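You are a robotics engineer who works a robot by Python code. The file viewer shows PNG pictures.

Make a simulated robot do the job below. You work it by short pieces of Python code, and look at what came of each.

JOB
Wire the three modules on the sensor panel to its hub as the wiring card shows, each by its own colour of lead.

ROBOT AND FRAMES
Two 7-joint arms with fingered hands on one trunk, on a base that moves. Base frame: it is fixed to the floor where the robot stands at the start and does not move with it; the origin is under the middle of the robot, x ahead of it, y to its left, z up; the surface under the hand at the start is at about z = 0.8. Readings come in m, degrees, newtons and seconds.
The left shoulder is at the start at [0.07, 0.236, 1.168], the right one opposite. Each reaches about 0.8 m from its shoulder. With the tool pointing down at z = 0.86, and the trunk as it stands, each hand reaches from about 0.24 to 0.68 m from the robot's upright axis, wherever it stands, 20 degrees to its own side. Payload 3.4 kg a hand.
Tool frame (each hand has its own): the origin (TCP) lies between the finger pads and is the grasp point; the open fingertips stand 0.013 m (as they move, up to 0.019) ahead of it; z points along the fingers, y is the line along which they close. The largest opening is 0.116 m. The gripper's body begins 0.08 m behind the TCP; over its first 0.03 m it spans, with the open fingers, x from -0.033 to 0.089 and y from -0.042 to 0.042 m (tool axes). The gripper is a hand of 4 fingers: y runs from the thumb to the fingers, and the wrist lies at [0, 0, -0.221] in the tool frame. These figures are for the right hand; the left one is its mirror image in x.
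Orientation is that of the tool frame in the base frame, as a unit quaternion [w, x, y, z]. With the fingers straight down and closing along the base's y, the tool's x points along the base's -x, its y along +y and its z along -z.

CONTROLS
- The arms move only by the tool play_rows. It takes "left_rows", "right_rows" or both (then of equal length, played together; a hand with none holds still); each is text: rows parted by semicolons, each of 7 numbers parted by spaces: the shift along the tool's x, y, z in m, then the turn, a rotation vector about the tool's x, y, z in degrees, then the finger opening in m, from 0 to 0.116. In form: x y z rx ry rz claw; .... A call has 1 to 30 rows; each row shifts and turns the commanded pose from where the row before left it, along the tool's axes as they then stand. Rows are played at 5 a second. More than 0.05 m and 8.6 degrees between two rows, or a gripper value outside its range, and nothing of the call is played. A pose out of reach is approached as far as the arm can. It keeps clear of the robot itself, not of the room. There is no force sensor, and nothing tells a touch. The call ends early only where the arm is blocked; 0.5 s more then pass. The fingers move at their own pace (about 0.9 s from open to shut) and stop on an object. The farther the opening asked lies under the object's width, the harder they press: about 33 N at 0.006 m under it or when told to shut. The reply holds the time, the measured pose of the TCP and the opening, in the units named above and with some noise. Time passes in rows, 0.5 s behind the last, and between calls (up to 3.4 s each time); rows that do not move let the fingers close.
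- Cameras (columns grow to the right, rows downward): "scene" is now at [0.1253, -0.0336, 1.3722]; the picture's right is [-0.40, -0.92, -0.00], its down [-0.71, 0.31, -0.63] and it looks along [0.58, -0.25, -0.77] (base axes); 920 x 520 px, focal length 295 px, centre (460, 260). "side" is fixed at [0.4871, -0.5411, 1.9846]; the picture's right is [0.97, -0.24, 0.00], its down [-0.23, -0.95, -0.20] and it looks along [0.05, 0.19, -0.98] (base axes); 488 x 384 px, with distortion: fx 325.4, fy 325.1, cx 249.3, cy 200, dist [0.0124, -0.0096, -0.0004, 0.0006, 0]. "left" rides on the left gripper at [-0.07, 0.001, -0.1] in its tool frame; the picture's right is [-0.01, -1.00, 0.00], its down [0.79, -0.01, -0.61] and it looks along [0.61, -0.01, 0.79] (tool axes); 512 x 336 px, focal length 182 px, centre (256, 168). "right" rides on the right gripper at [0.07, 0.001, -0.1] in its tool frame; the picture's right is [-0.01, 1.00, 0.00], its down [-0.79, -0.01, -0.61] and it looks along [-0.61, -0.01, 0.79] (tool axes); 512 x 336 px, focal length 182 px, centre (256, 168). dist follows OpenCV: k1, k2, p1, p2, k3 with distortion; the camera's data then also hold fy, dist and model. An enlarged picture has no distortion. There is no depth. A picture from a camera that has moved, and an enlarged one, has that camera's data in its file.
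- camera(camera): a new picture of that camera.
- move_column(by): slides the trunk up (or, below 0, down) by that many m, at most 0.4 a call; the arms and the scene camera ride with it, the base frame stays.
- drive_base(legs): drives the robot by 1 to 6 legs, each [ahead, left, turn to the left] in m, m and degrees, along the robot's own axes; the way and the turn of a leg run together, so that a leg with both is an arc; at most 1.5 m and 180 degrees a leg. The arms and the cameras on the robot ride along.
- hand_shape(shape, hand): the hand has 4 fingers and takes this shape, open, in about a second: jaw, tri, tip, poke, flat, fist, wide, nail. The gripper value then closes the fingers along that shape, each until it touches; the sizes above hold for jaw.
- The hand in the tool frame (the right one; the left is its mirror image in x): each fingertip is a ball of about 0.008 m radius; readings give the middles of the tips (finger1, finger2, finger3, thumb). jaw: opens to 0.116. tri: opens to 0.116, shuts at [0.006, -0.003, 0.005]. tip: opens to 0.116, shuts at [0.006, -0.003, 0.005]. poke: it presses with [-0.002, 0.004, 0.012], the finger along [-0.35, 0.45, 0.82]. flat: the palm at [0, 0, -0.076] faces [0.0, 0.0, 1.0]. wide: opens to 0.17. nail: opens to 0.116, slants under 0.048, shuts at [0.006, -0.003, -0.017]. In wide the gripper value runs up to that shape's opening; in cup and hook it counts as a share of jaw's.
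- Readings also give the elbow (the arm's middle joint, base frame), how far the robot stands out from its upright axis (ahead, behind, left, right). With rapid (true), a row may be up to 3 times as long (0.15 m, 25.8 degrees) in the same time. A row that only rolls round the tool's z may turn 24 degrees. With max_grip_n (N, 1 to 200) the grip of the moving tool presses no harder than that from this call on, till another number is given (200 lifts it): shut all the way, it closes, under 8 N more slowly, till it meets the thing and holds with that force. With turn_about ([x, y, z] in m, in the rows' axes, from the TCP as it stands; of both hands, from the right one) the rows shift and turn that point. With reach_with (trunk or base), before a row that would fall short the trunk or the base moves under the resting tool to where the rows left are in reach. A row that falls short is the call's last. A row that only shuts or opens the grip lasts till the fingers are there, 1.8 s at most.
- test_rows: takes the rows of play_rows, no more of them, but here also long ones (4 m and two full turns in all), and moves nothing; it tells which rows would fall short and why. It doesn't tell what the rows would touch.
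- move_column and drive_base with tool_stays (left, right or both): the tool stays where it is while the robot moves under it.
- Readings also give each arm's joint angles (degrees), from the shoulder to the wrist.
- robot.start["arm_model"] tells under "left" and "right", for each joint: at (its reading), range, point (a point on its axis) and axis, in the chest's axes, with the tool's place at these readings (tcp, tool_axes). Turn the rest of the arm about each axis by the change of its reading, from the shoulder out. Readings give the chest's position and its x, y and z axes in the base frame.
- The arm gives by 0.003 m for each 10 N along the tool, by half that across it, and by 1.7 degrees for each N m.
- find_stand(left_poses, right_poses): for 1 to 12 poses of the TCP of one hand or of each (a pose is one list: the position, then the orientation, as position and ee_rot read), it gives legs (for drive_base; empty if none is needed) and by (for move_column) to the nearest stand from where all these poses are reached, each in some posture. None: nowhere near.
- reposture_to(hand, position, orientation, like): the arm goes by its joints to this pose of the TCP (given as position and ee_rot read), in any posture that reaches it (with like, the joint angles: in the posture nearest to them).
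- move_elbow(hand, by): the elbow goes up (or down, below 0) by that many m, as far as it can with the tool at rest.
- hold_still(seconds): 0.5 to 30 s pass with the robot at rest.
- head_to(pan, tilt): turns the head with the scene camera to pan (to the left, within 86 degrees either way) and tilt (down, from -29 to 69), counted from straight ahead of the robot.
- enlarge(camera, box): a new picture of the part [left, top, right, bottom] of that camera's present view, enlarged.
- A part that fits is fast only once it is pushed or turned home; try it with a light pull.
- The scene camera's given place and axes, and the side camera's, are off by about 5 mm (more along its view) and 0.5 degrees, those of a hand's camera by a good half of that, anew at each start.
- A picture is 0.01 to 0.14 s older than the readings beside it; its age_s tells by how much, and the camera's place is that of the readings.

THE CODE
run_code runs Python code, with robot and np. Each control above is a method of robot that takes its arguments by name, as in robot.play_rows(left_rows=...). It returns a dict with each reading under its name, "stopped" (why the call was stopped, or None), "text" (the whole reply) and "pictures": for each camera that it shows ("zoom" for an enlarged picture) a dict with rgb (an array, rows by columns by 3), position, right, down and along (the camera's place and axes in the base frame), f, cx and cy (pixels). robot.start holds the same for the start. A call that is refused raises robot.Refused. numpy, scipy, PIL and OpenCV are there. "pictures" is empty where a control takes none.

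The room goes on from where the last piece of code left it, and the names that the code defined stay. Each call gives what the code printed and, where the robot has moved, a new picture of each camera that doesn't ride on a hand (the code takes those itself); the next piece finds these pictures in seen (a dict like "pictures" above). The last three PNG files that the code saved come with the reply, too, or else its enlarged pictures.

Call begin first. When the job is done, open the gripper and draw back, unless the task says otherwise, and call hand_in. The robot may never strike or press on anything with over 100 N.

Request:
begin()

```text
The code runs in /workdir/runs/start0.
clock: 0.0
left_position: [0.5056, -0.058, 1.0966]
left_ee_rot: [0.0, 0.0, 1.0, 0.0]
left_gripper_width: 0.1156
left_shape: jaw
left_fingertips: [[-0.0194, 0.0662, 0.0054], [0.0183, 0.0655, 0.0051], [0.0187, -0.066, 0.0056], [-0.0191, -0.066, 0.0054]]
left_joint angles: [107.0, -4.9, -85.8, 52.6, -78.0, 102.2, -30.5]
left_elbow: [0.3301, 0.185, 1.2477]
right_position: [0.2867, -0.3795, 1.0685]
right_ee_rot: [0.0, -0.001, 1.0, 0.001]
right_gripper_width: 0.1158
right_shape: jaw
right_fingertips: [[0.0194, 0.0661, 0.0046], [-0.0189, 0.0667, 0.0045], [-0.0182, -0.065, 0.0045], [0.0192, -0.0659, 0.0054]]
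right_joint angles: [43.9, 122.3, -27.6, 133.0, -59.5, 88.9, 113.2]
right_elbow: [-0.0032, -0.4753, 1.2826]
trunk travel left (down, up): [-0.675, 0.265]
robot x, y, heading: [-0.0001, -0.0019, -0.1]
stands out: [0.6, 0.263, 0.291, 0.551]
chest position: [0.0027, -0.0016, 1.1672]
chest axes: [[1.0, 0.0, -0.0021], [0.0, 1.0, 0.0017], [0.0021, -0.0017, 1.0]]
head pan, tilt: [-23.3, 50.5]
at 0 s; pictures: scene, side
```

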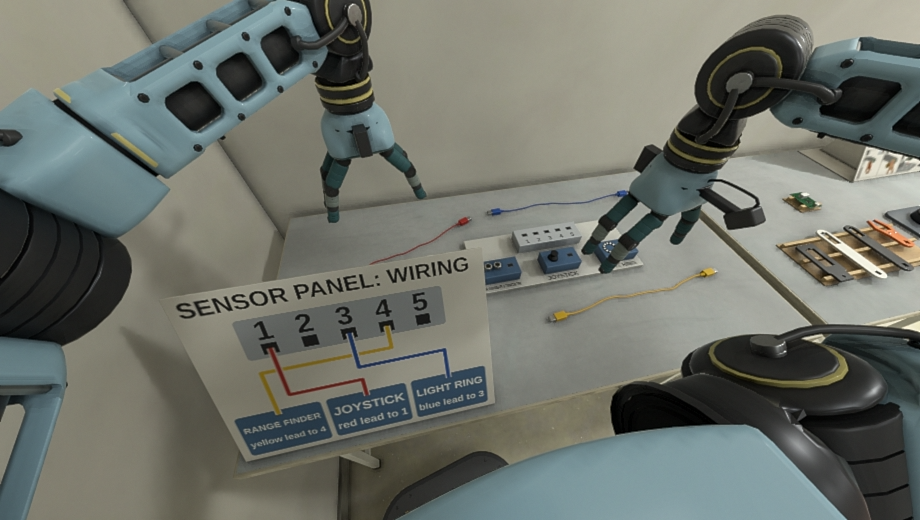

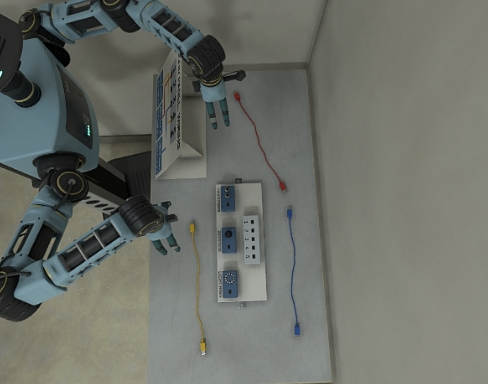

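```python
from PIL import Image
import cv2, os
print(robot.start.keys())
print(robot.start['arm_model'])
def sv(p,name):
    Image.fromarray(p['rgb']).save(name)
z=robot.enlarge(camera='side',box=[180,165,310,315]); p=z['pictures']['zoom']; sv(p,'a.png'); print(z['text']); print({k:v for k,v in p.items() if k!='rgb'}, p['rgb'].shape)
z=robot.enlarge(camera='scene',box=[450,180,730,340]); p=z['pictures']['zoom']; sv(p,'b.png')
z=robot.enlarge(camera='scene',box=[150,240,510,470]); p=z['pictures']['zoom']; sv(p,'c.png')
```

```text
dict_keys(['stopped', 'text', 'clock', 'left_position', 'left_ee_rot', 'left_gripper_width', 'left_shape', 'left_fingertips', 'left_joint angles', 'left_elbow', 'right_position', 'right_ee_rot', 'right_gripper_width', 'right_shape', 'right_fingertips', 'right_joint angles', 'right_elbow', 'trunk travel left (down, up)', 'robot x, y, heading', 'stands out', 'chest position', 'chest axes', 'head pan, tilt', 'pictures', 'arm_model'])
{'left': {'at': [106.97, -4.92, -85.83, 52.61, -77.99, 102.16, -30.54], 'range': [[-66.0, 170.0], [-23.0, 147.0], [-147.0, 147.0], [2.0, 144.0], [-164.0, 164.0], [-115.0, 115.0], [-172.0, 172.0]], 'point': [[0.0676, 0.1712, -0.0001], [0.0676, 0.2381, -0.0002], [0.1457, 0.2311, 0.0239], [0.3251, 0.1862, 0.0812], [0.3968, 0.1199, 0.1079], [0.4992, -0.0537, 0.1522], [0.4994, -0.0539, 0.0972]], 'axis': [[0.0, -1.0, 0.0017], [-0.2938, 0.0016, 0.9559], [-0.9523, 0.0854, -0.2928], [0.287, -0.074, -0.9551], [-0.4963, 0.8413, -0.2144], [0.8611, 0.5084, 0.0016], [-0.0033, 0.0025, 1.0]], 'slides': [False, False, False, False, False, False, False], 'tcp': [0.4999, -0.0543, -0.0692], 'tool_axes': [[-1.0, -0.0003, -0.0033], [-0.0003, 1.0, -0.0025], [0.0033, -0.0025, -1.0]]}, 'right': {'at': [43.89, 122.34, -27.6, 132.97, -59.5, 88.85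, 113.2], 'range': [[-66.0, 170.0], [-23.0, 147.0], [-147.0, 147.0], [2.0, 144.0], [-164.0, 164.0], [-115.0, 115.0], [-172.0, 172.0]], 'point': [[0.0676, -0.1672, 0.0005], [0.0676, -0.2341, 0.0006], [0.0371, -0.3034, 0.0323], [-0.008, -0.4721, 0.1158], [0.0912, -0.4563, 0.1287], [0.2808, -0.3749, 0.1249], [0.281, -0.375, 0.0699]], 'axis': [[0.0, -1.0, 0.0017], [-0.7193, -0.0012, -0.6947], [-0.3716, -0.8442, 0.3862], [-0.187, 0.4755, 0.8596], [0.9187, 0.3946, -0.0185], [-0.3947, 0.9188, -0.0037], [0.0029, -0.0028, -1.0]], 'slides': [False, False, False, False, False, False, False], 'tcp': [0.2815, -0.3755, -0.0965], 'tool_axes': [[-1.0, -0.0009, -0.0029], [-0.0009, 1.0, -0.0028], [0.0029, -0.0028, -1.0]]}}
2.57 times; it has an f, cx and cy of its own
{'position': array([ 0.4871, -0.5411,  1.9846]), 'right': array([ 0.9708, -0.2398,  0.    ]), 'down': array([-0.2349, -0.9513, -0.1996]), 'along': array([ 0.0479,  0.1938, -0.9799]), 'f': 835.4, 'cx': 255.0, 'cy': 89.9, 'age_s': 0.062} (385, 488, 3)
at 0 s; pictures: a.png, b.png, c.png
```

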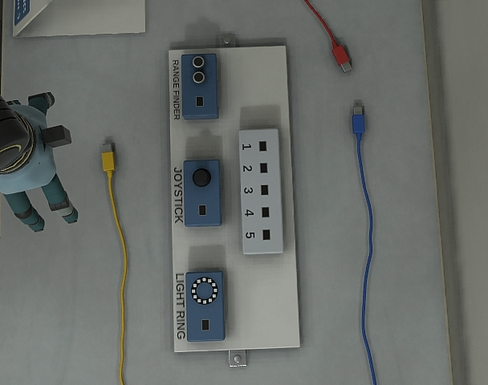

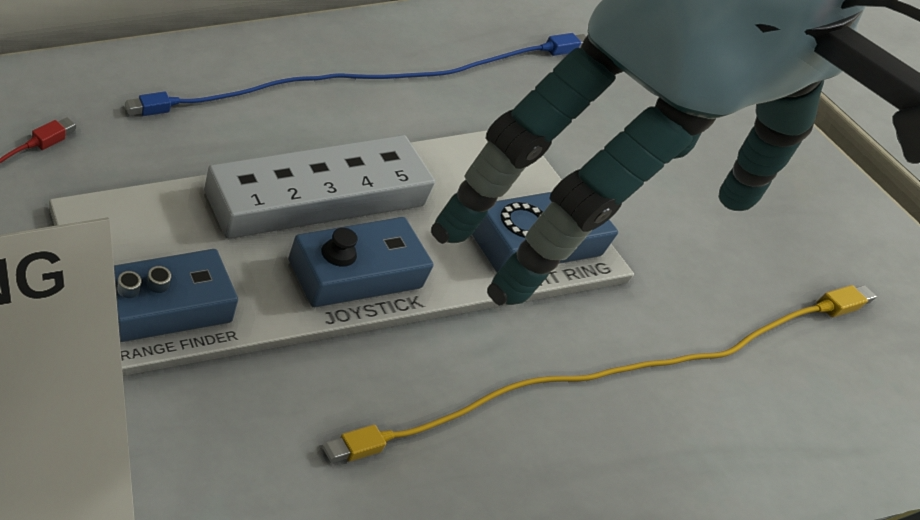

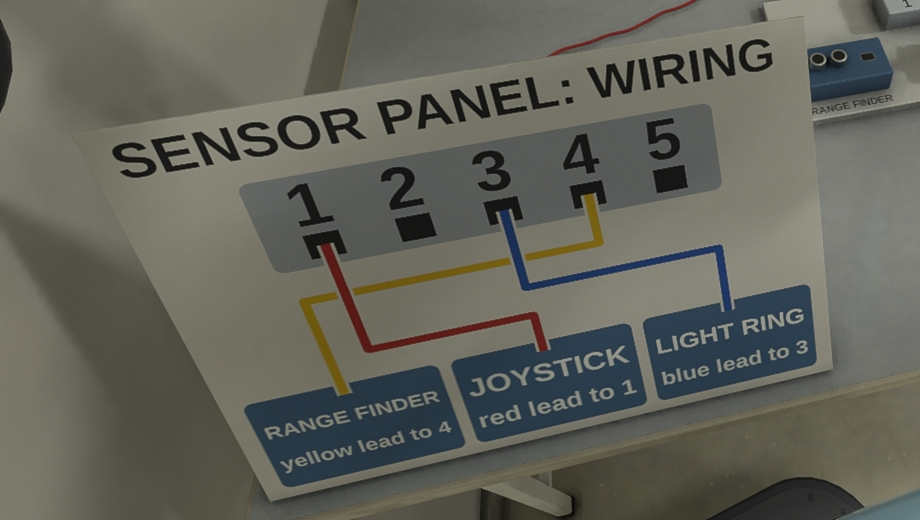

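```python
def zoom(cam,box,name=None):
    z=robot.enlarge(camera=cam,box=[int(b) for b in box]); p=z['pictures']['zoom']
    if name: sv(p,name)
    return p
pa=zoom('scene',[535,295,595,335],'a.png')
pb=zoom('scene',[505,215,605,275],'b.png')
pc=zoom('side',[210,205,280,265],'c.png')
for p in (pa,pb,pc): print({k:v for k,v in p.items() if k!='rgb'}, p['rgb'].shape)
```

```text
{'position': array([ 0.1253, -0.0336,  1.3722]), 'right': array([-3.957e-01, -9.184e-01, -7.000e-04]), 'down': array([-0.7099,  0.3064, -0.6341]), 'along': array([ 0.5826, -0.2504, -0.7732]), 'f': 3837.5, 'cx': -905.0, 'cy': -455.0, 'age_s': 0.036} (520, 920, 3)
{'position': array([ 0.1253, -0.0336,  1.3722]), 'right': array([-3.957e-01, -9.184e-01, -7.000e-04]), 'down': array([-0.7099,  0.3064, -0.6341]), 'along': array([ 0.5826, -0.2504, -0.7732]), 'f': 2558.3, 'cx': -363.3, 'cy': 390.0, 'age_s': 0.036} (520, 920, 3)
{'position': array([ 0.4871, -0.5411,  1.9846]), 'right': array([ 0.9708, -0.2398,  0.    ]), 'down': array([-0.2349, -0.9513, -0.1996]), 'along': array([ 0.0479,  0.1938, -0.9799]), 'f': 2087.2, 'cx': 271.5, 'cy': -32.3, 'age_s': 0.062} (385, 488, 3)
at 0 s; pictures: a.png, b.png, c.png
```

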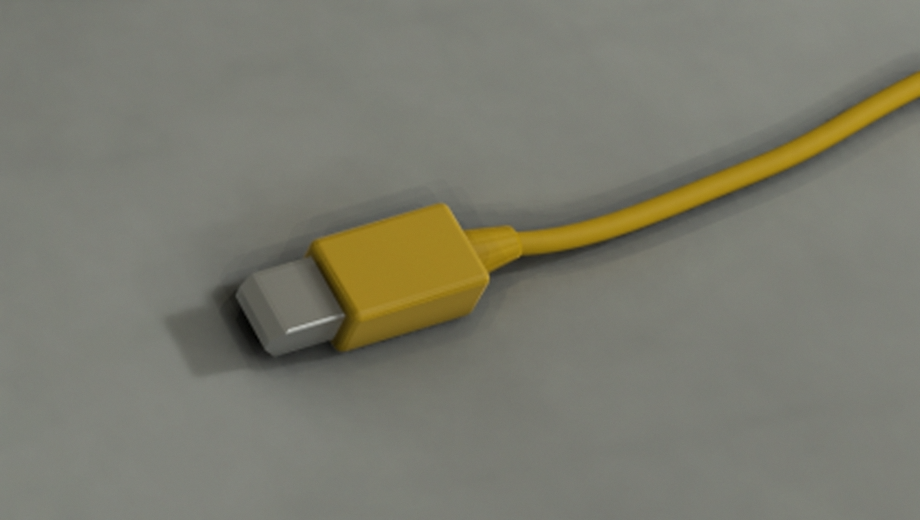

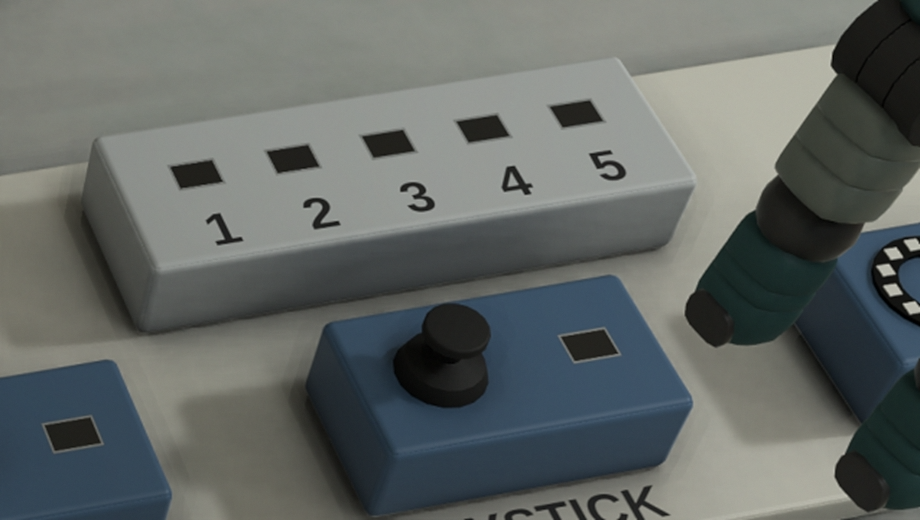

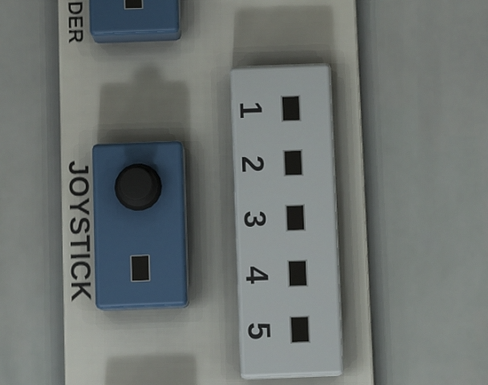

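```python
from scipy.spatial.transform import Rotation as Rot
np.set_printoptions(precision=4,suppress=True,linewidth=160)
def ray(p,u,v):
    if 'dist' in p and p.get('dist') is not None:
        K=np.array([[p['f'],0,p['cx']],[0,p.get('fy',p['f']),p['cy']],[0,0,1]])
        x,y=cv2.undistortPoints(np.array([[[u,v]]],float),K,np.array(p['dist'],float))[0,0]
    else:
        x=(u-p['cx'])/p['f']; y=(v-p['cy'])/p['f']
    d=np.array(p['along'])+x*np.array(p['right'])+y*np.array(p['down'])
    return np.array(p['position'],float),d/np.linalg.norm(d)
def onz(p,u,v,z):
    o,d=ray(p,u,v); return o+d*(z-o[2])/d[2]
def tri(*obs):
    A=np.zeros((3,3));b=np.zeros(3);rs=[]
    for p,u,v in obs:
        o,d=ray(p,u,v);M=np.eye(3)-np.outer(d,d);A+=M;b+=M@o;rs.append((o,M))
    X=np.linalg.solve(A,b)
    return X,[round(float(np.linalg.norm(M@(X-o))),4) for o,M in rs]
def proj(p,X):
    d=np.array(X)-p['position']; z=d@p['along']
    return np.array([p['cx']+p['f']*(d@p['right'])/z,p['cy']+p['f']*(d@p['down'])/z])
for n,a,b in [('1',(196,174),(290.5,108.5)),('2',(292.5,158.5),(293,162.5)),('3',(387.5,143.5),(295,218)),('4',(482.5,128.5),(297.5,273.5)),('5',(576.5,113.5),(299.5,329.5)),('J',(590,344.5),(140,268))]:
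    print(n,tri((pb,*a),(pc,*b)))
ps=zoom('side',[150,60,340,380],'a.png')
pd=zoom('side',[175,210,215,250],'b.png')
pe=zoom('side',[260,170,310,230],'c.png')
print(ps['rgb'].shape)
```

```text
1 (array([ 0.5369, -0.3913,  0.8356]), [0.0035, 0.0035])
2 (array([ 0.5312, -0.4207,  0.8355]), [0.0036, 0.0036])
3 (array([ 0.5253, -0.4503,  0.8351]), [0.004, 0.004])
4 (array([ 0.5195, -0.4799,  0.8349]), [0.0042, 0.0042])
5 (array([ 0.5134, -0.5093,  0.835 ]), [0.0044, 0.0044])
J (array([ 0.4368, -0.4566,  0.8362]), [0.0041, 0.0041])
(385, 488, 3)
at 0 s; pictures: a.png, b.png, c.png
```

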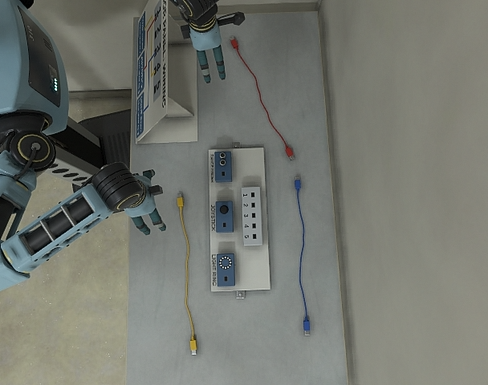

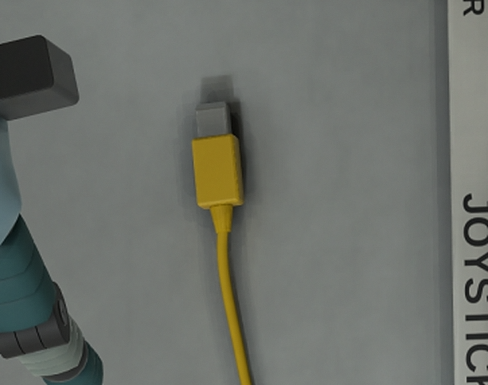

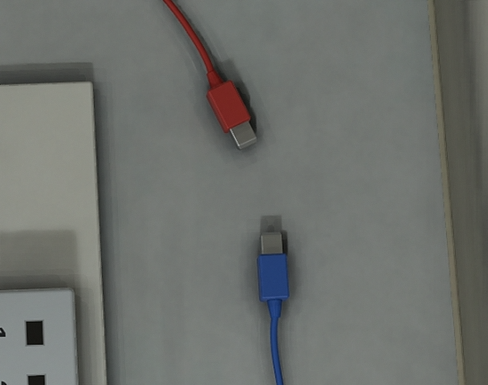

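```python
# yellow plug corners (top face)
for a,b in [((313,242),(238,133)),((447,204),(243,202)),((488,276),(198,207)),((353,318),(192,139))]:
    print(tri((pa,*a),(pd,*b)))
for n,uv in dict(tl=(313,242),tr=(447,204),br=(488,276),bl=(353,318),m1=(250,274),m2=(286,333),m3=(340,318)).items(): print(n,onz(pa,*uv,0.811))
for n,uv in dict(y1=(180,201),y2=(193,344),r1=(235,44),r2=(290,151),b1=(298,184),b2=(307,325),card1=(197,142),card2=(135,143),card3=(197,20),t1=(345,330),t2=(320,10),t3=(127,380),t4=(133,20)).items(): print(n,onz(ps,*uv,0.805))
for n,uv in dict(rf=(222.5,173.5),js=(224,222),lr=(226,278)).items(): print(n,onz(ps,*uv,0.835))
r=robot.camera(camera='right'); sv(r['pictures']['right'],'a.png')
r=robot.camera(camera='left'); sv(r['pictures']['left'],'b.png')
```

```text
(array([ 0.3318, -0.3446,  0.8068]), [0.0028, 0.0028])
(array([ 0.3286, -0.3702,  0.806 ]), [0.0035, 0.0035])
(array([ 0.3131, -0.3677,  0.8082]), [0.0046, 0.0046])
(array([ 0.3158, -0.3423,  0.8086]), [0.0041, 0.0041])
tl [ 0.3325 -0.3407  0.811 ]
tr [ 0.3296 -0.3652  0.811 ]
br [ 0.3159 -0.3633  0.811 ]
bl [ 0.3183 -0.3386  0.811 ]
m1 [ 0.3316 -0.3278  0.811 ]
m2 [ 0.3203 -0.3271  0.811 ]
m3 [ 0.3191 -0.3367  0.811 ]
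y1 [ 0.3183 -0.355   0.805 ]
y2 [ 0.2708 -0.759   0.805 ]
r1 [0.5998 0.108  0.805 ]
r2 [ 0.681  -0.2845  0.805 ]
b1 [ 0.6777 -0.3902  0.805 ]
b2 [ 0.5956 -0.7872  0.805 ]
card1 [ 0.4076 -0.1872  0.805 ]
card2 [ 0.2197 -0.1442  0.805 ]
card3 [0.4974 0.2229 0.805 ]
t1 [ 0.6965 -0.8259  0.805 ]
t2 [0.9046 0.1604 0.805 ]
t3 [ 0.074  -0.8062  0.805 ]
t4 [0.2908 0.274  0.805 ]
rf [ 0.4626 -0.3095  0.835 ]
js [ 0.4343 -0.4505  0.835 ]
lr [ 0.404  -0.6051  0.835 ]
at 0 s; pictures: a.png, b.png
```

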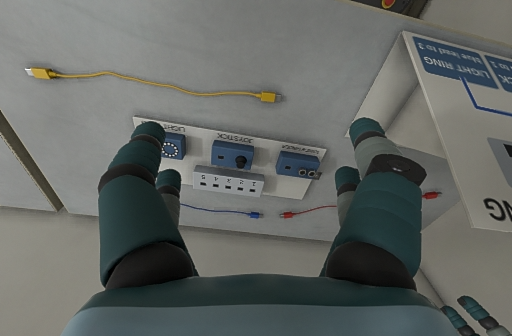

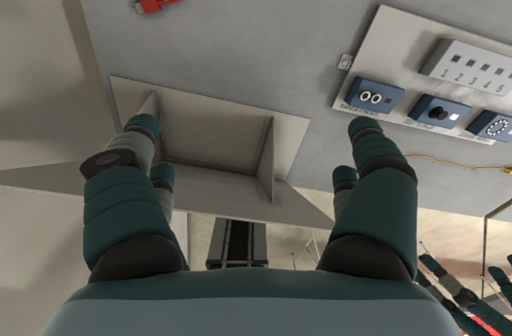

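```python
sc=robot.camera(camera='scene')['pictures']['scene']; sd=robot.camera(camera='side')['pictures']['side']
print({k:v for k,v in sd.items() if k!='rgb'})
print('card top right',tri((sc,481,248),(sd,181,150)))
print('card top left',tri((sc,163,298),(sd,177,50)))
print('foot',onz(sc,378,465,0.03),onz(sc,345,452,0.03), 'base',onz(sc,490,452,0.2),onz(sc,400,495,0.2))
zoom('side',[0,20,200,240],'a.png')
r=robot.hand_shape(shape='tip',hand='right'); print(r['text'])
zoom('scene',[560,130,780,290],'b.png')
r=robot.camera(camera='right'); sv(r['pictures']['right'],'c.png')
```

```text
{'position': array([ 0.4871, -0.5411,  1.9846]), 'right': array([ 0.9708, -0.2398,  0.    ]), 'down': array([-0.2349, -0.9513, -0.1996]), 'along': array([ 0.0479,  0.1938, -0.9799]), 'f': 325.4, 'cx': 249.3, 'cy': 200.0, 'fy': 325.1, 'dist': array([ 0.0124, -0.0096, -0.0004,  0.0006,  0.    ]), 'model': 'radial', 'age_s': 0.062}
card top right (array([ 0.3686, -0.1661,  1.0648]), [0.004, 0.004])
card top left (array([0.4244, 0.1886, 1.0729]), [0.0213, 0.0213])
foot [0.346 0.207 0.03 ] [0.4367 0.3136 0.03  ] base [ 0.205  -0.1764  0.2   ] [0.2151 0.1317 0.2   ]
clock: 0.9
left_position: [0.5055, -0.0576, 1.097]
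left_ee_rot: [-0.001, 0.0, 1.0, 0.0]
left_gripper_width: 0.1156
left_shape: jaw
left_fingertips: [[-0.0194, 0.0662, 0.0054], [0.0183, 0.0655, 0.0051], [0.0187, -0.066, 0.0056], [-0.0191, -0.066, 0.0054]]
left_joint angles: [107.0, -4.9, -85.8, 52.5, -78.0, 102.3, -30.6]
left_elbow: [0.3301, 0.185, 1.2477]
right_position: [0.2867, -0.3798, 1.068]
right_ee_rot: [0.0, -0.001, 1.0, 0.002]
right_gripper_width: 0.1158
right_shape: tip
right_fingertips: [[0.0194, 0.0661, 0.0046], [-0.0189, 0.0667, 0.0045], [-0.0182, -0.065, 0.0045], [0.0192, -0.0659, 0.0054]]
right_joint angles: [43.9, 122.3, -27.7, 132.9, -59.5, 88.8, 113.1]
right_elbow: [-0.0032, -0.4753, 1.2826]
trunk travel left (down, up): [-0.675, 0.265]
robot x, y, heading: [-0.0001, -0.0019, -0.1]
stands out: [0.6, 0.263, 0.291, 0.551]
chest position: [0.0027, -0.0016, 1.1672]
chest axes: [[1.0, 0.0, -0.0021], [0.0, 1.0, 0.0017], [0.0021, -0.0017, 1.0]]
head pan, tilt: [-23.3, 50.5]
at 1 s; pictures: scene, side, a.png, b.png, c.png
```

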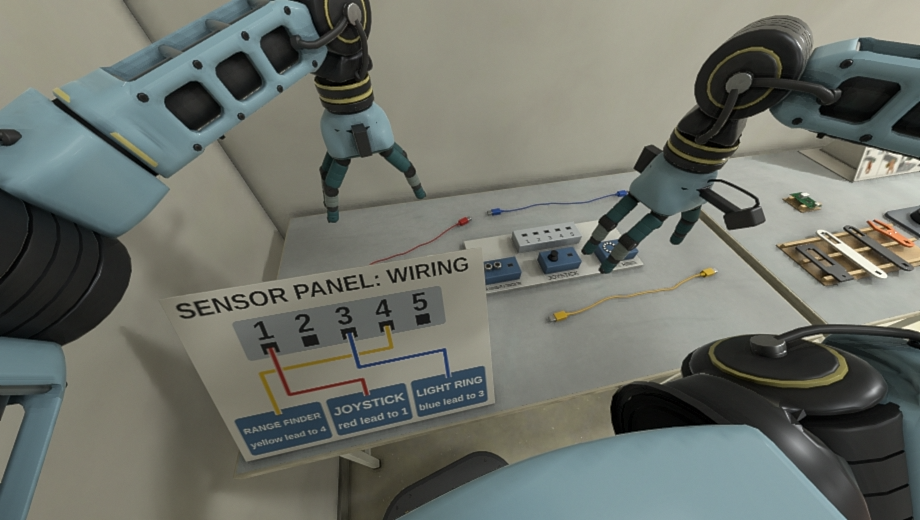

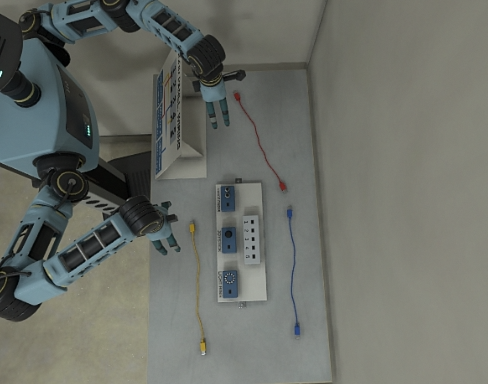

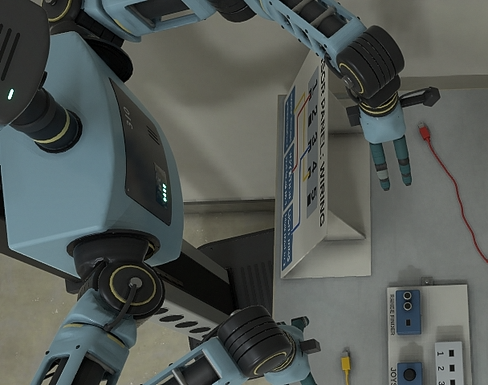

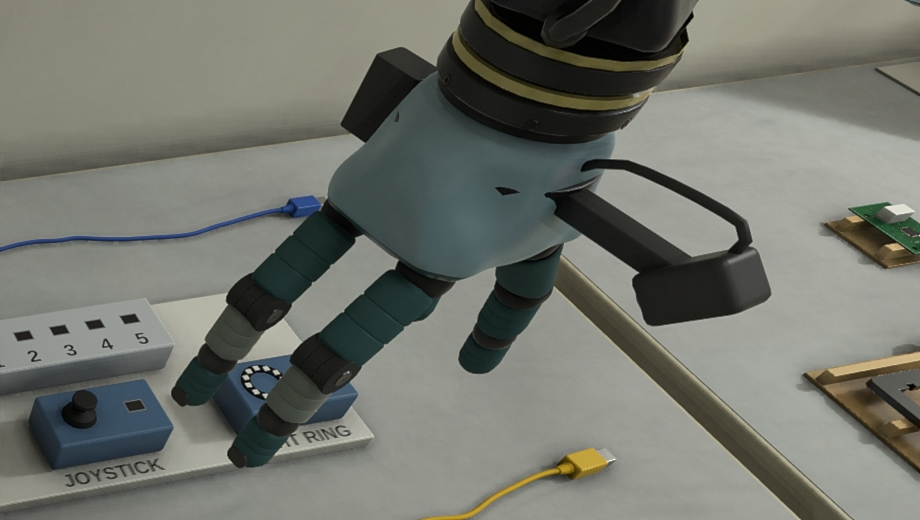

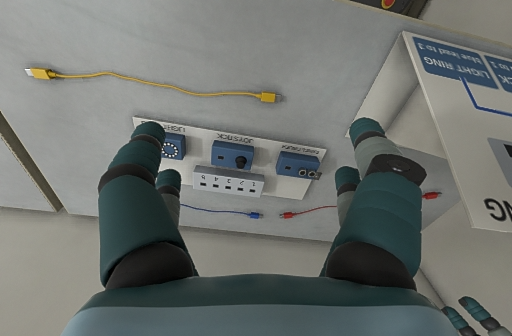

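```python
S={'r':r}
def upd(r):
    if 'left_position' in r: S['r']=r
    if r.get('stopped'): print('STOPPED:',r['stopped'])
    return r
def q2R(q): return Rot.from_quat([q[1],q[2],q[3],q[0]]).as_matrix()
def R2q(R):
    x,y,z,w=Rot.from_matrix(R).as_quat(); return [w,x,y,z]
def pose(h,r=None):
    r=r or S['r']; return np.array(r[h+'_position'],float),q2R(r[h+'_ee_rot'])
G={'left':0.116,'right':0.116}
def fmt(rows): return '; '.join(' '.join('%.5f'%x for x in r) for r in rows)
def play(h,rows,**kw):
    out=None
    for i in range(0,len(rows),30):
        out=upd(robot.play_rows(**{h+'_rows':fmt(rows[i:i+30])},**kw)); G[h]=rows[min(i+30,len(rows))-1][6]
        if out.get('stopped'): break
    return out
def grip(h,w,n=1,**kw): return play(h,[[0,0,0,0,0,0,w]]*n,**kw)
for sh in ['tip','tri','nail']:
    upd(robot.hand_shape(shape=sh,hand='right'))
    for w in [0.06,0.04,0.025,0.016,0.0]:
        r=grip('right',w); print(sh,w,r['right_gripper_width'],r['right_fingertips'])
        if w==0.016:
            a=zoom('scene',[570,150,750,290])['rgb']; b=robot.camera(camera='right')['pictures']['right']['rgb']
            b=cv2.resize(b,(792,520)); Image.fromarray(np.hstack([a,b])).save(sh+'.png')
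```

```text
tip 0.06 0.0599 [[0.018, 0.0371, 0.0056], [-0.019, 0.0379, 0.0049], [-0.0192, -0.0383, 0.0048], [0.0191, -0.038, 0.0044]]
tip 0.04 0.0392 [[0.019, 0.027, 0.0043], [-0.0195, 0.0264, 0.0046], [-0.0186, -0.0258, 0.0037], [0.0184, -0.0266, 0.0051]]
tip 0.025 0.0257 [[0.0187, 0.0195, 0.0041], [-0.0194, 0.0193, 0.0032], [-0.0193, -0.0202, 0.0039], [0.0189, -0.0196, 0.004]]
tip 0.016 0.0161 [[0.0191, 0.0139, 0.0034], [-0.0195, 0.0138, 0.0045], [-0.0193, -0.0141, 0.0043], [0.0183, -0.016, 0.004]]
tip 0.0 0.0 [[0.0185, 0.006, 0.004], [-0.0193, 0.0051, 0.0041], [-0.0188, -0.005, 0.0037], [0.0187, -0.0039, 0.004]]
tri 0.06 0.0584 [[0.0185, 0.0366, 0.0053], [-0.0194, 0.0375, 0.0044], [-0.0186, -0.0373, 0.0044], [0.0186, -0.0383, 0.0041]]
tri 0.04 0.0401 [[0.0185, 0.0274, 0.0046], [-0.0185, 0.0283, 0.0046], [-0.0195, -0.0275, 0.0045], [0.0188, -0.0279, 0.0052]]
tri 0.025 0.0256 [[0.0198, 0.0193, 0.0042], [-0.0185, 0.0205, 0.0048], [-0.0198, -0.0196, 0.0052], [0.0185, -0.0211, 0.0039]]
tri 0.016 0.0152 [[0.0187, 0.0149, 0.0045], [-0.019, 0.0155, 0.0058], [-0.0183, -0.0166, 0.0047], [0.0187, -0.0163, 0.0047]]
tri 0.0 0.0 [[0.0184, 0.0051, 0.004], [-0.0194, 0.0045, 0.0038], [-0.0187, -0.0028, 0.0042], [0.0187, -0.0036, 0.0024]]
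nail 0.06 0.0602 [[0.0184, 0.0375, -0.0067], [-0.0191, 0.0378, -0.0054], [-0.0199, -0.0365, -0.0061], [0.0193, -0.0378, -0.0059]]
nail 0.04 0.039 [[0.0188, 0.0255, -0.0165], [-0.0194, 0.0256, -0.0164], [-0.0194, -0.0262, -0.0161], [0.0189, -0.0256, -0.0164]]
nail 0.025 0.0228 [[0.0194, 0.0167, -0.0184], [-0.019, 0.0177, -0.0185], [-0.0191, -0.0173, -0.0192], [0.0186, -0.0189, -0.0189]]
nail 0.016 0.016 [[0.0192, 0.0145, -0.0182], [-0.0191, 0.0155, -0.019], [-0.0188, -0.015, -0.0177], [0.0195, -0.016, -0.0182]]
nail 0.0 0.0001 [[0.0186, 0.0051, -0.0179], [-0.0185, 0.0049, -0.0181], [-0.0188, -0.0054, -0.0192], [0.0195, -0.0037, -0.0185]]
at 23 s; pictures: scene, side, tip.png, tri.png, nail.png
```

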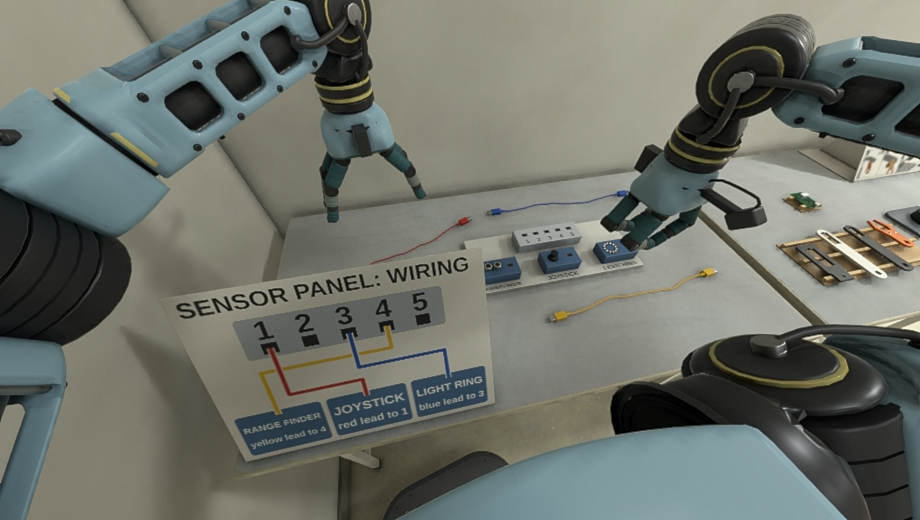

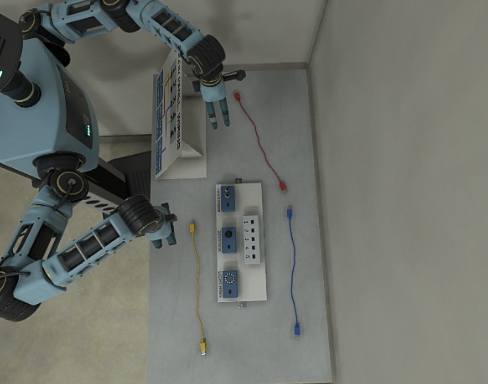

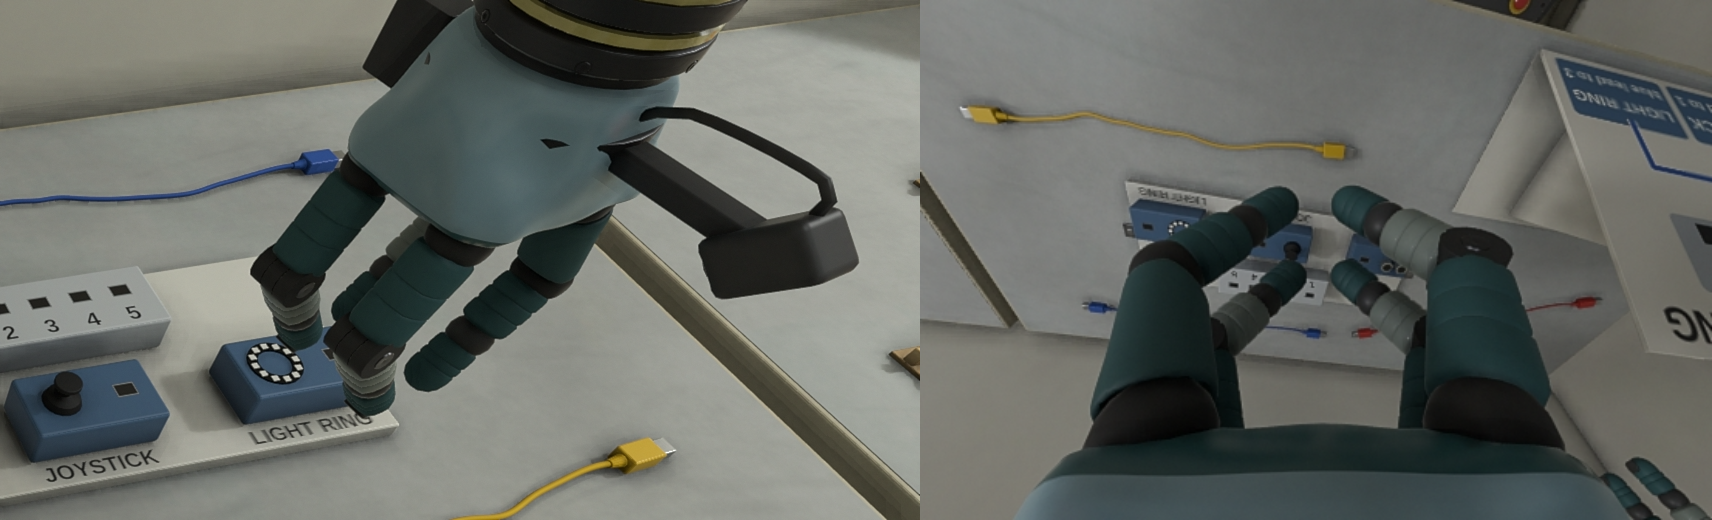

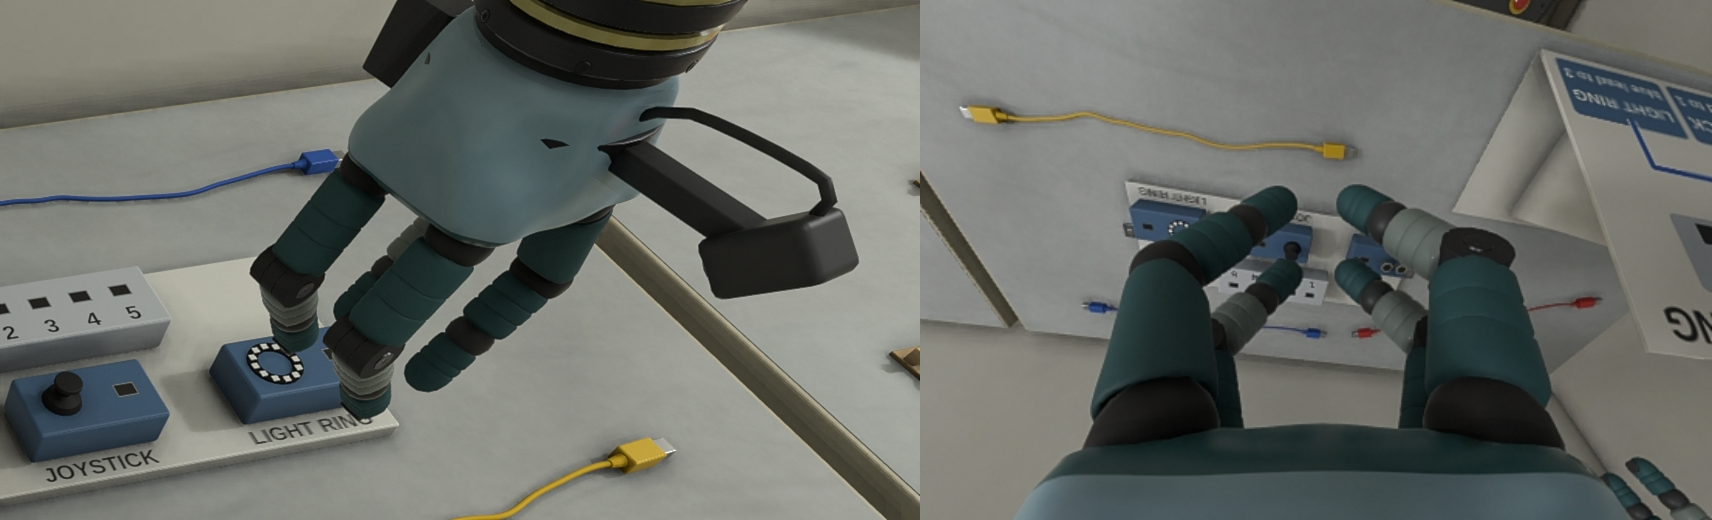

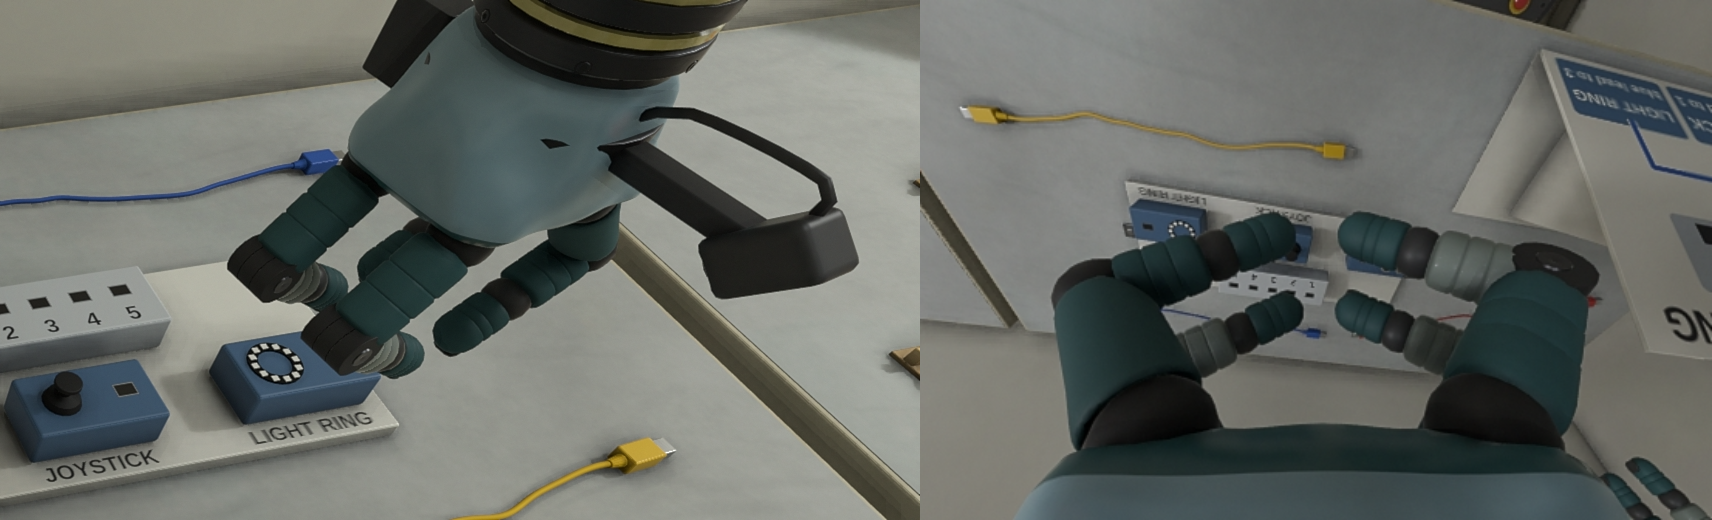

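```python
upd(robot.hand_shape(shape='jaw',hand='right')); grip('right',0.06)
r=upd(robot.drive_base(legs=[[0,0,-11.2],[0,-0.33,0]])); print(r['text'])
r=upd(robot.head_to(pan=-15,tilt=66))
```

```text
clock: 29.7
left_position: [0.4199, -0.4755, 1.0955]
left_ee_rot: [0.0, 0.096, 0.995, 0.001]
left_gripper_width: 0.1156
left_shape: jaw
left_fingertips: [[-0.0194, 0.0662, 0.0054], [0.0183, 0.0655, 0.0051], [0.0187, -0.066, 0.0056], [-0.0191, -0.066, 0.0054]]
left_joint angles: [107.0, -4.9, -85.8, 52.7, -78.0, 102.2, -30.5]
left_elbow: [0.2973, -0.2071, 1.2486]
right_position: [0.1441, -0.7462, 1.0693]
right_ee_rot: [-0.001, 0.096, 0.995, 0.001]
right_gripper_width: 0.059
right_shape: jaw
right_fingertips: [[0.0188, 0.0376, 0.0046], [-0.019, 0.0389, 0.0038], [-0.0188, -0.037, 0.0038], [0.0191, -0.0386, 0.0037]]
right_joint angles: [44.0, 122.5, -27.5, 133.2, -59.2, 89.0, 113.3]
right_elbow: [-0.1596, -0.7842, 1.2841]
trunk travel left (down, up): [-0.675, 0.265]
robot x, y, heading: [-0.0638, -0.3204, -11.2]
stands out: [0.6, 0.263, 0.292, 0.55]
chest position: [-0.0612, -0.3238, 1.1687]
chest axes: [[0.9814, -0.192, -0.0021], [0.192, 0.9814, 0.0012], [0.0018, -0.0016, 1.0]]
head pan, tilt: [-23.3, 50.5]
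at 31 s; pictures: scene, side
```

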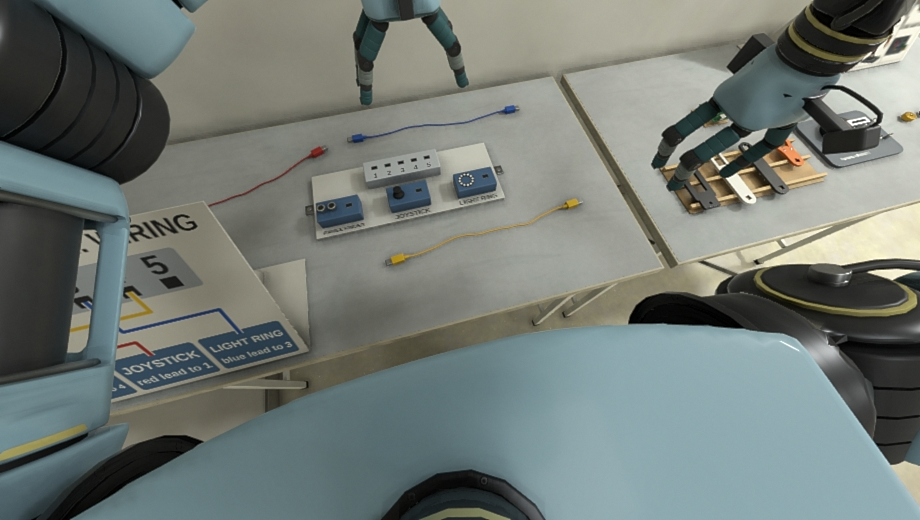

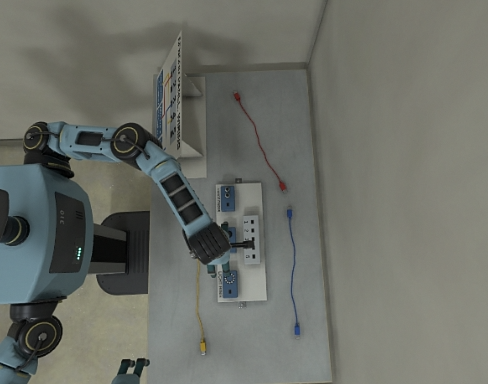

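```python
TH=np.radians(-11.25)
RT=Rot.from_euler('z',TH).as_matrix()   # table axes (v, l, z) in base
def T(p): return RT.T@np.array(p)
def B(p): return RT@np.array(p)
sc=seen['scene']; sd=seen['side']
print('robot',T([-0.0638,-0.3204,0]))
for n,uv in dict(f1=(535,323),f2=(566,316),f0=(305,385)).items(): print(n,T(onz(sc,*uv,0.03)))
for n,uv in dict(c1=(663,268),c2=(553,77),c3=(310,352),cardtop=(205,201)).items(): print(n,T(onz(sc,*uv,0.80 if n!='cardtop' else 1.065)))
for zz in (0.1,0.2,0.3):
    print(zz,[T(onz(sd,*uv,zz)) for uv in [(100,215),(100,293),(127,232),(127,273),(149,212)]])
print([T(onz(sd,*uv,1.2)) for uv in [(93,210),(88,275)]])
zoom('side',[20,160,200,320],'a.png')
sv(robot.camera(camera='left')['pictures']['left'],'b.png')
sv(robot.camera(camera='right')['pictures']['right'],'c.png')
```

```text
robot [-0.0001 -0.3267  0.    ]
f1 [ 0.295  -0.7404  0.03  ]
f2 [ 0.2889 -0.887   0.03  ]
f0 [0.2977 0.2685 0.03  ]
c1 [ 0.227  -0.8007  0.8   ]
c2 [ 0.8284 -0.8066  0.8   ]
c3 [ 0.2435 -0.1007  0.8   ]
cardtop [ 0.3856 -0.109   1.065 ]
0.1 [array([-0.2753, -0.1018,  0.1   ]), array([-0.2549, -0.5432,  0.1   ]), array([-0.115 , -0.2088,  0.1   ]), array([-0.1081, -0.4411,  0.1   ]), array([ 0.0102, -0.0971,  0.1   ])]
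0.2 [array([-0.2297, -0.1195,  0.2   ]), array([-0.2105, -0.5375,  0.2   ]), array([-0.0779, -0.2209,  0.2   ]), array([-0.0714, -0.4408,  0.2   ]), array([ 0.0406, -0.115 ,  0.2   ])]
0.3 [array([-0.1842, -0.1372,  0.3   ]), array([-0.166 , -0.5318,  0.3   ]), array([-0.0409, -0.2329,  0.3   ]), array([-0.0347, -0.4405,  0.3   ]), array([ 0.071, -0.133,  0.3  ])]
[array([ 0.2083, -0.2835,  1.2   ]), array([ 0.2044, -0.4383,  1.2   ])]
at 31 s; pictures: a.png, b.png, c.png
```

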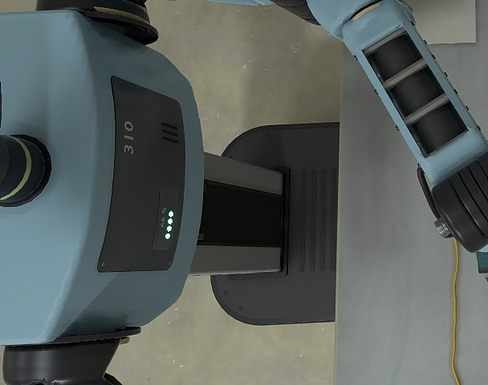

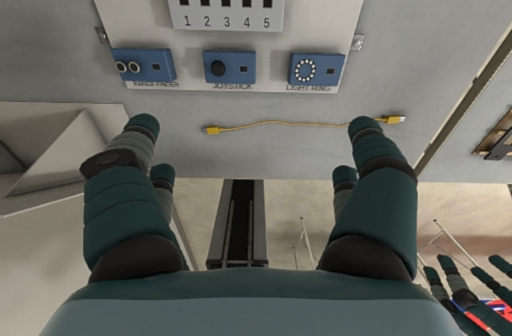

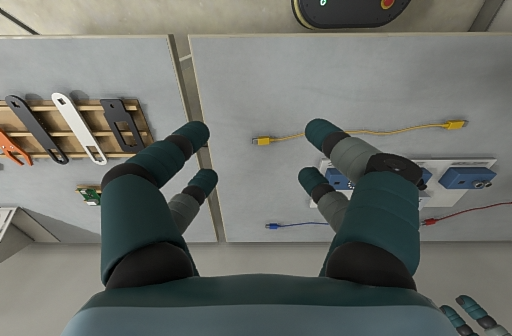

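```python
AM=robot.start['arm_model']
def fk(h,q):
    m=AM[h]; R=np.eye(3); t=np.zeros(3); pts=[]
    for i in range(7):
        p=np.array(m['point'][i]); a=np.array(m['axis'][i]); a=a/np.linalg.norm(a)
        pts.append(R@p+t)
        Ri=Rot.from_rotvec(a*np.radians(q[i]-m['at'][i])).as_matrix()
        t=R@(p-Ri@p)+t; R=R@Ri
    return R@np.array(m['tcp'])+t, R@np.array(m['tool_axes']).T, np.array(pts)
def chest(r=None):
    r=r or S['r']; return np.array(r['chest position']),np.array(r['chest axes']).T
def fkT(h,q,r=None):
    c,C=chest(r); p,R,pts=fk(h,q); return T(c+C@p),RT.T@C@R,np.array([T(c+C@x) for x in pts])
def poseT(h,r=None):
    p,R=pose(h,r); return T(p),RT.T@R
r=upd(robot.move_column(by=0.07))
r=upd(robot.drive_base(legs=[[0,-0.10,0],[0.08,0,0]])); print(r['text'])
for h in ('left','right'):
    p,R,pts=fkT(h,r[h+'_joint angles']); print(h,p,poseT(h)[0]); print(R-poseT(h)[1]); print(pts[3],T(r[h+'_elbow']))
print(T(r['chest position']))
r=upd(robot.head_to(pan=0,tilt=60))
```

```text
clock: 35.1
left_position: [0.4782, -0.5871, 1.168]
left_ee_rot: [0.0, 0.096, 0.995, 0.001]
left_gripper_width: 0.1156
left_shape: jaw
left_fingertips: [[-0.0194, 0.0662, 0.0054], [0.0183, 0.0655, 0.0051], [0.0187, -0.066, 0.0056], [-0.0191, -0.066, 0.0054]]
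left_joint angles: [107.0, -4.8, -85.7, 52.7, -78.0, 102.3, -30.5]
left_elbow: [0.3513, -0.3168, 1.3167]
right_position: [0.2027, -0.8612, 1.1393]
right_ee_rot: [-0.001, 0.096, 0.995, 0.001]
right_gripper_width: 0.059
right_shape: jaw
right_fingertips: [[0.0188, 0.0376, 0.0046], [-0.019, 0.0389, 0.0038], [-0.0188, -0.037, 0.0038], [0.0191, -0.0386, 0.0037]]
right_joint angles: [44.0, 122.6, -27.5, 133.2, -59.2, 88.9, 113.2]
right_elbow: [-0.1024, -0.9008, 1.3523]
trunk travel left (down, up): [-0.745, 0.195]
robot x, y, heading: [-0.0036, -0.4386, -11.1]
stands out: [0.599, 0.263, 0.291, 0.55]
chest position: [-0.0031, -0.4379, 1.2379]
chest axes: [[0.9814, -0.1919, -0.0009], [0.1919, 0.9814, 0.0015], [0.0006, -0.0016, 1.0]]
head pan, tilt: [-15.0, 66.0]
left [ 0.5822 -0.482   1.169 ] [ 0.5835 -0.4825  1.168 ]
[[ 0.     -0.0001  0.002 ]
 [-0.0001 -0.     -0.0032]
 [-0.0019 -0.0031 -0.    ]]
[ 0.407  -0.2424  1.3193] [ 0.4064 -0.2422  1.3167]
right [ 0.3636 -0.8036  1.1412] [ 0.3668 -0.8051  1.1393]
[[ 0.     -0.001   0.0028]
 [-0.001  -0.     -0.0033]
 [-0.0028 -0.0033 -0.    ]]
[ 0.075  -0.9017  1.3537] [ 0.0753 -0.9035  1.3523]
[ 0.0824 -0.4301  1.2379]
at 36 s; pictures: scene, side
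```

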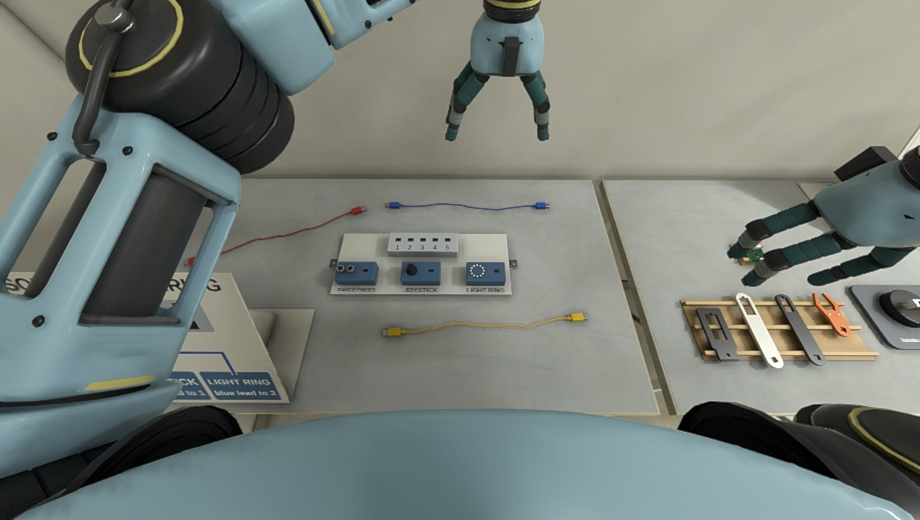

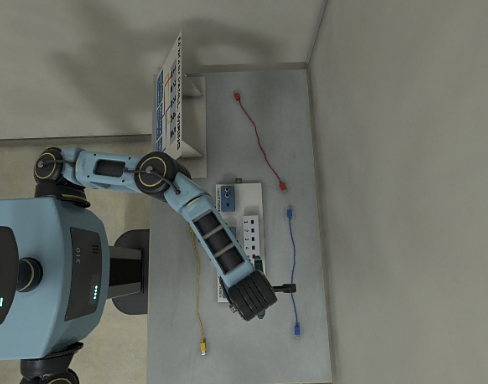

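```python
from scipy.spatial.transform import Slerp
V_=np.array([1.,0,0]);L_=np.array([0,1.,0]);Z_=np.array([0,0,1.])
def unit(a): a=np.array(a,float); return a/np.linalg.norm(a)
def Rxz(x,z):
    z=unit(z); x=np.array(x,float); x=unit(x-z*(x@z)); return np.column_stack([x,np.cross(z,x),z])
def rot(ax,deg): return Rot.from_rotvec(unit(ax)*np.radians(deg)).as_matrix()
def mkrows(p0,R0,wps,w,dp=0.02,da=6,about=None,ease=True):
    # wps: list of (p,R) TCP poses in table frame; about: tool-frame point that moves on a straight line
    rows=[]; ab=np.zeros(3) if about is None else np.array(about,float)
    pc,Rc=np.array(p0,float),R0
    for p1,R1 in wps:
        p1=np.array(p1,float); a0=pc+Rc@ab; a1=p1+R1@ab
        rv=Rot.from_matrix(Rc.T@R1).as_rotvec(); Rs=Rc
        n=max(1,int(np.ceil(max(np.linalg.norm(a1-a0)/dp,np.degrees(np.linalg.norm(rv))/da))))
        if ease and n>=3:
            wt=np.array([0.4,0.8]+[1]*(n-2)+[0.6,0.25]); ss=np.cumsum(wt)/wt.sum()
        else: ss=np.arange(1,n+1)/n
        for s in ss:
            Rn=Rs@Rot.from_rotvec(rv*s).as_matrix(); pn=a0+(a1-a0)*s-Rn@ab
            rows.append(list(Rc.T@(pn-pc))+list(np.degrees(Rot.from_matrix(Rc.T@Rn).as_rotvec()))+[w]); pc,Rc=pn,Rn
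    return rows
def st(h):
    r=S['r']; p,R=poseT(h)
    print(h,'p',p,'x',R[:,0].round(3),'z',R[:,2].round(3),'w',r[h+'_gripper_width'],'q',r[h+'_joint angles'],'elb',T(r[h+'_elbow']).round(3),'chest z',r['chest position'][2])
def go(h,wps,w=None,dp=0.02,da=6,about=None,show=True,**kw):
    if isinstance(wps,tuple): wps=[wps]
    p0,R0=poseT(h); w=G[h] if w is None else w
    r=play(h,mkrows(p0,R0,wps,w,dp,da,about),**kw)
    p,R=poseT(h); e=p-wps[-1][0]; ea=np.degrees(np.linalg.norm(Rot.from_matrix(R.T@wps[-1][1]).as_rotvec()))
    if show or np.linalg.norm(e)>0.003 or ea>1.5: st(h); print('   err mm',(e*1000).round(1),'deg %.2f'%ea)
    return r
def test(h,wps,frm=None):
    if isinstance(wps,tuple): wps=[wps]
    p0,R0=poseT(h); rows=mkrows(p0,R0,wps,G[h],dp=0.08,da=25,ease=False)
    r=robot.test_rows(**{h+'_rows':fmt(rows)}); print(r['text']); return r
def rel(h,d,w=None,dp=0.004,extra=0,**kw):
    p0,R0=poseT(h); w=G[h] if w is None else w
    return play(h,mkrows(p0,R0,[(p0+np.array(d),R0)],w,dp,6,ease=False)+[[0,0,0,0,0,0,w]]*extra,**kw)
def down(hd): # tool down, tool x heading hd (deg from +v toward +l)
    return Rxz([np.cos(np.radians(hd)),np.sin(np.radians(hd)),0],-Z_)
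wps=[(np.array([0.42,-0.68,1.03]),down(-90)),(np.array([0.42,-0.5,0.98]),down(0)),(np.array([0.39,-0.34,0.92]),down(90))]
test('right',wps)
```

```text
every row is in reach
right fingertips at the last pose, as now bent (base frame): [[0.358, -0.398, 0.914], [0.351, -0.435, 0.915], [0.277, -0.421, 0.915], [0.284, -0.383, 0.915]]
at 36 s; pictures: scene, side
```

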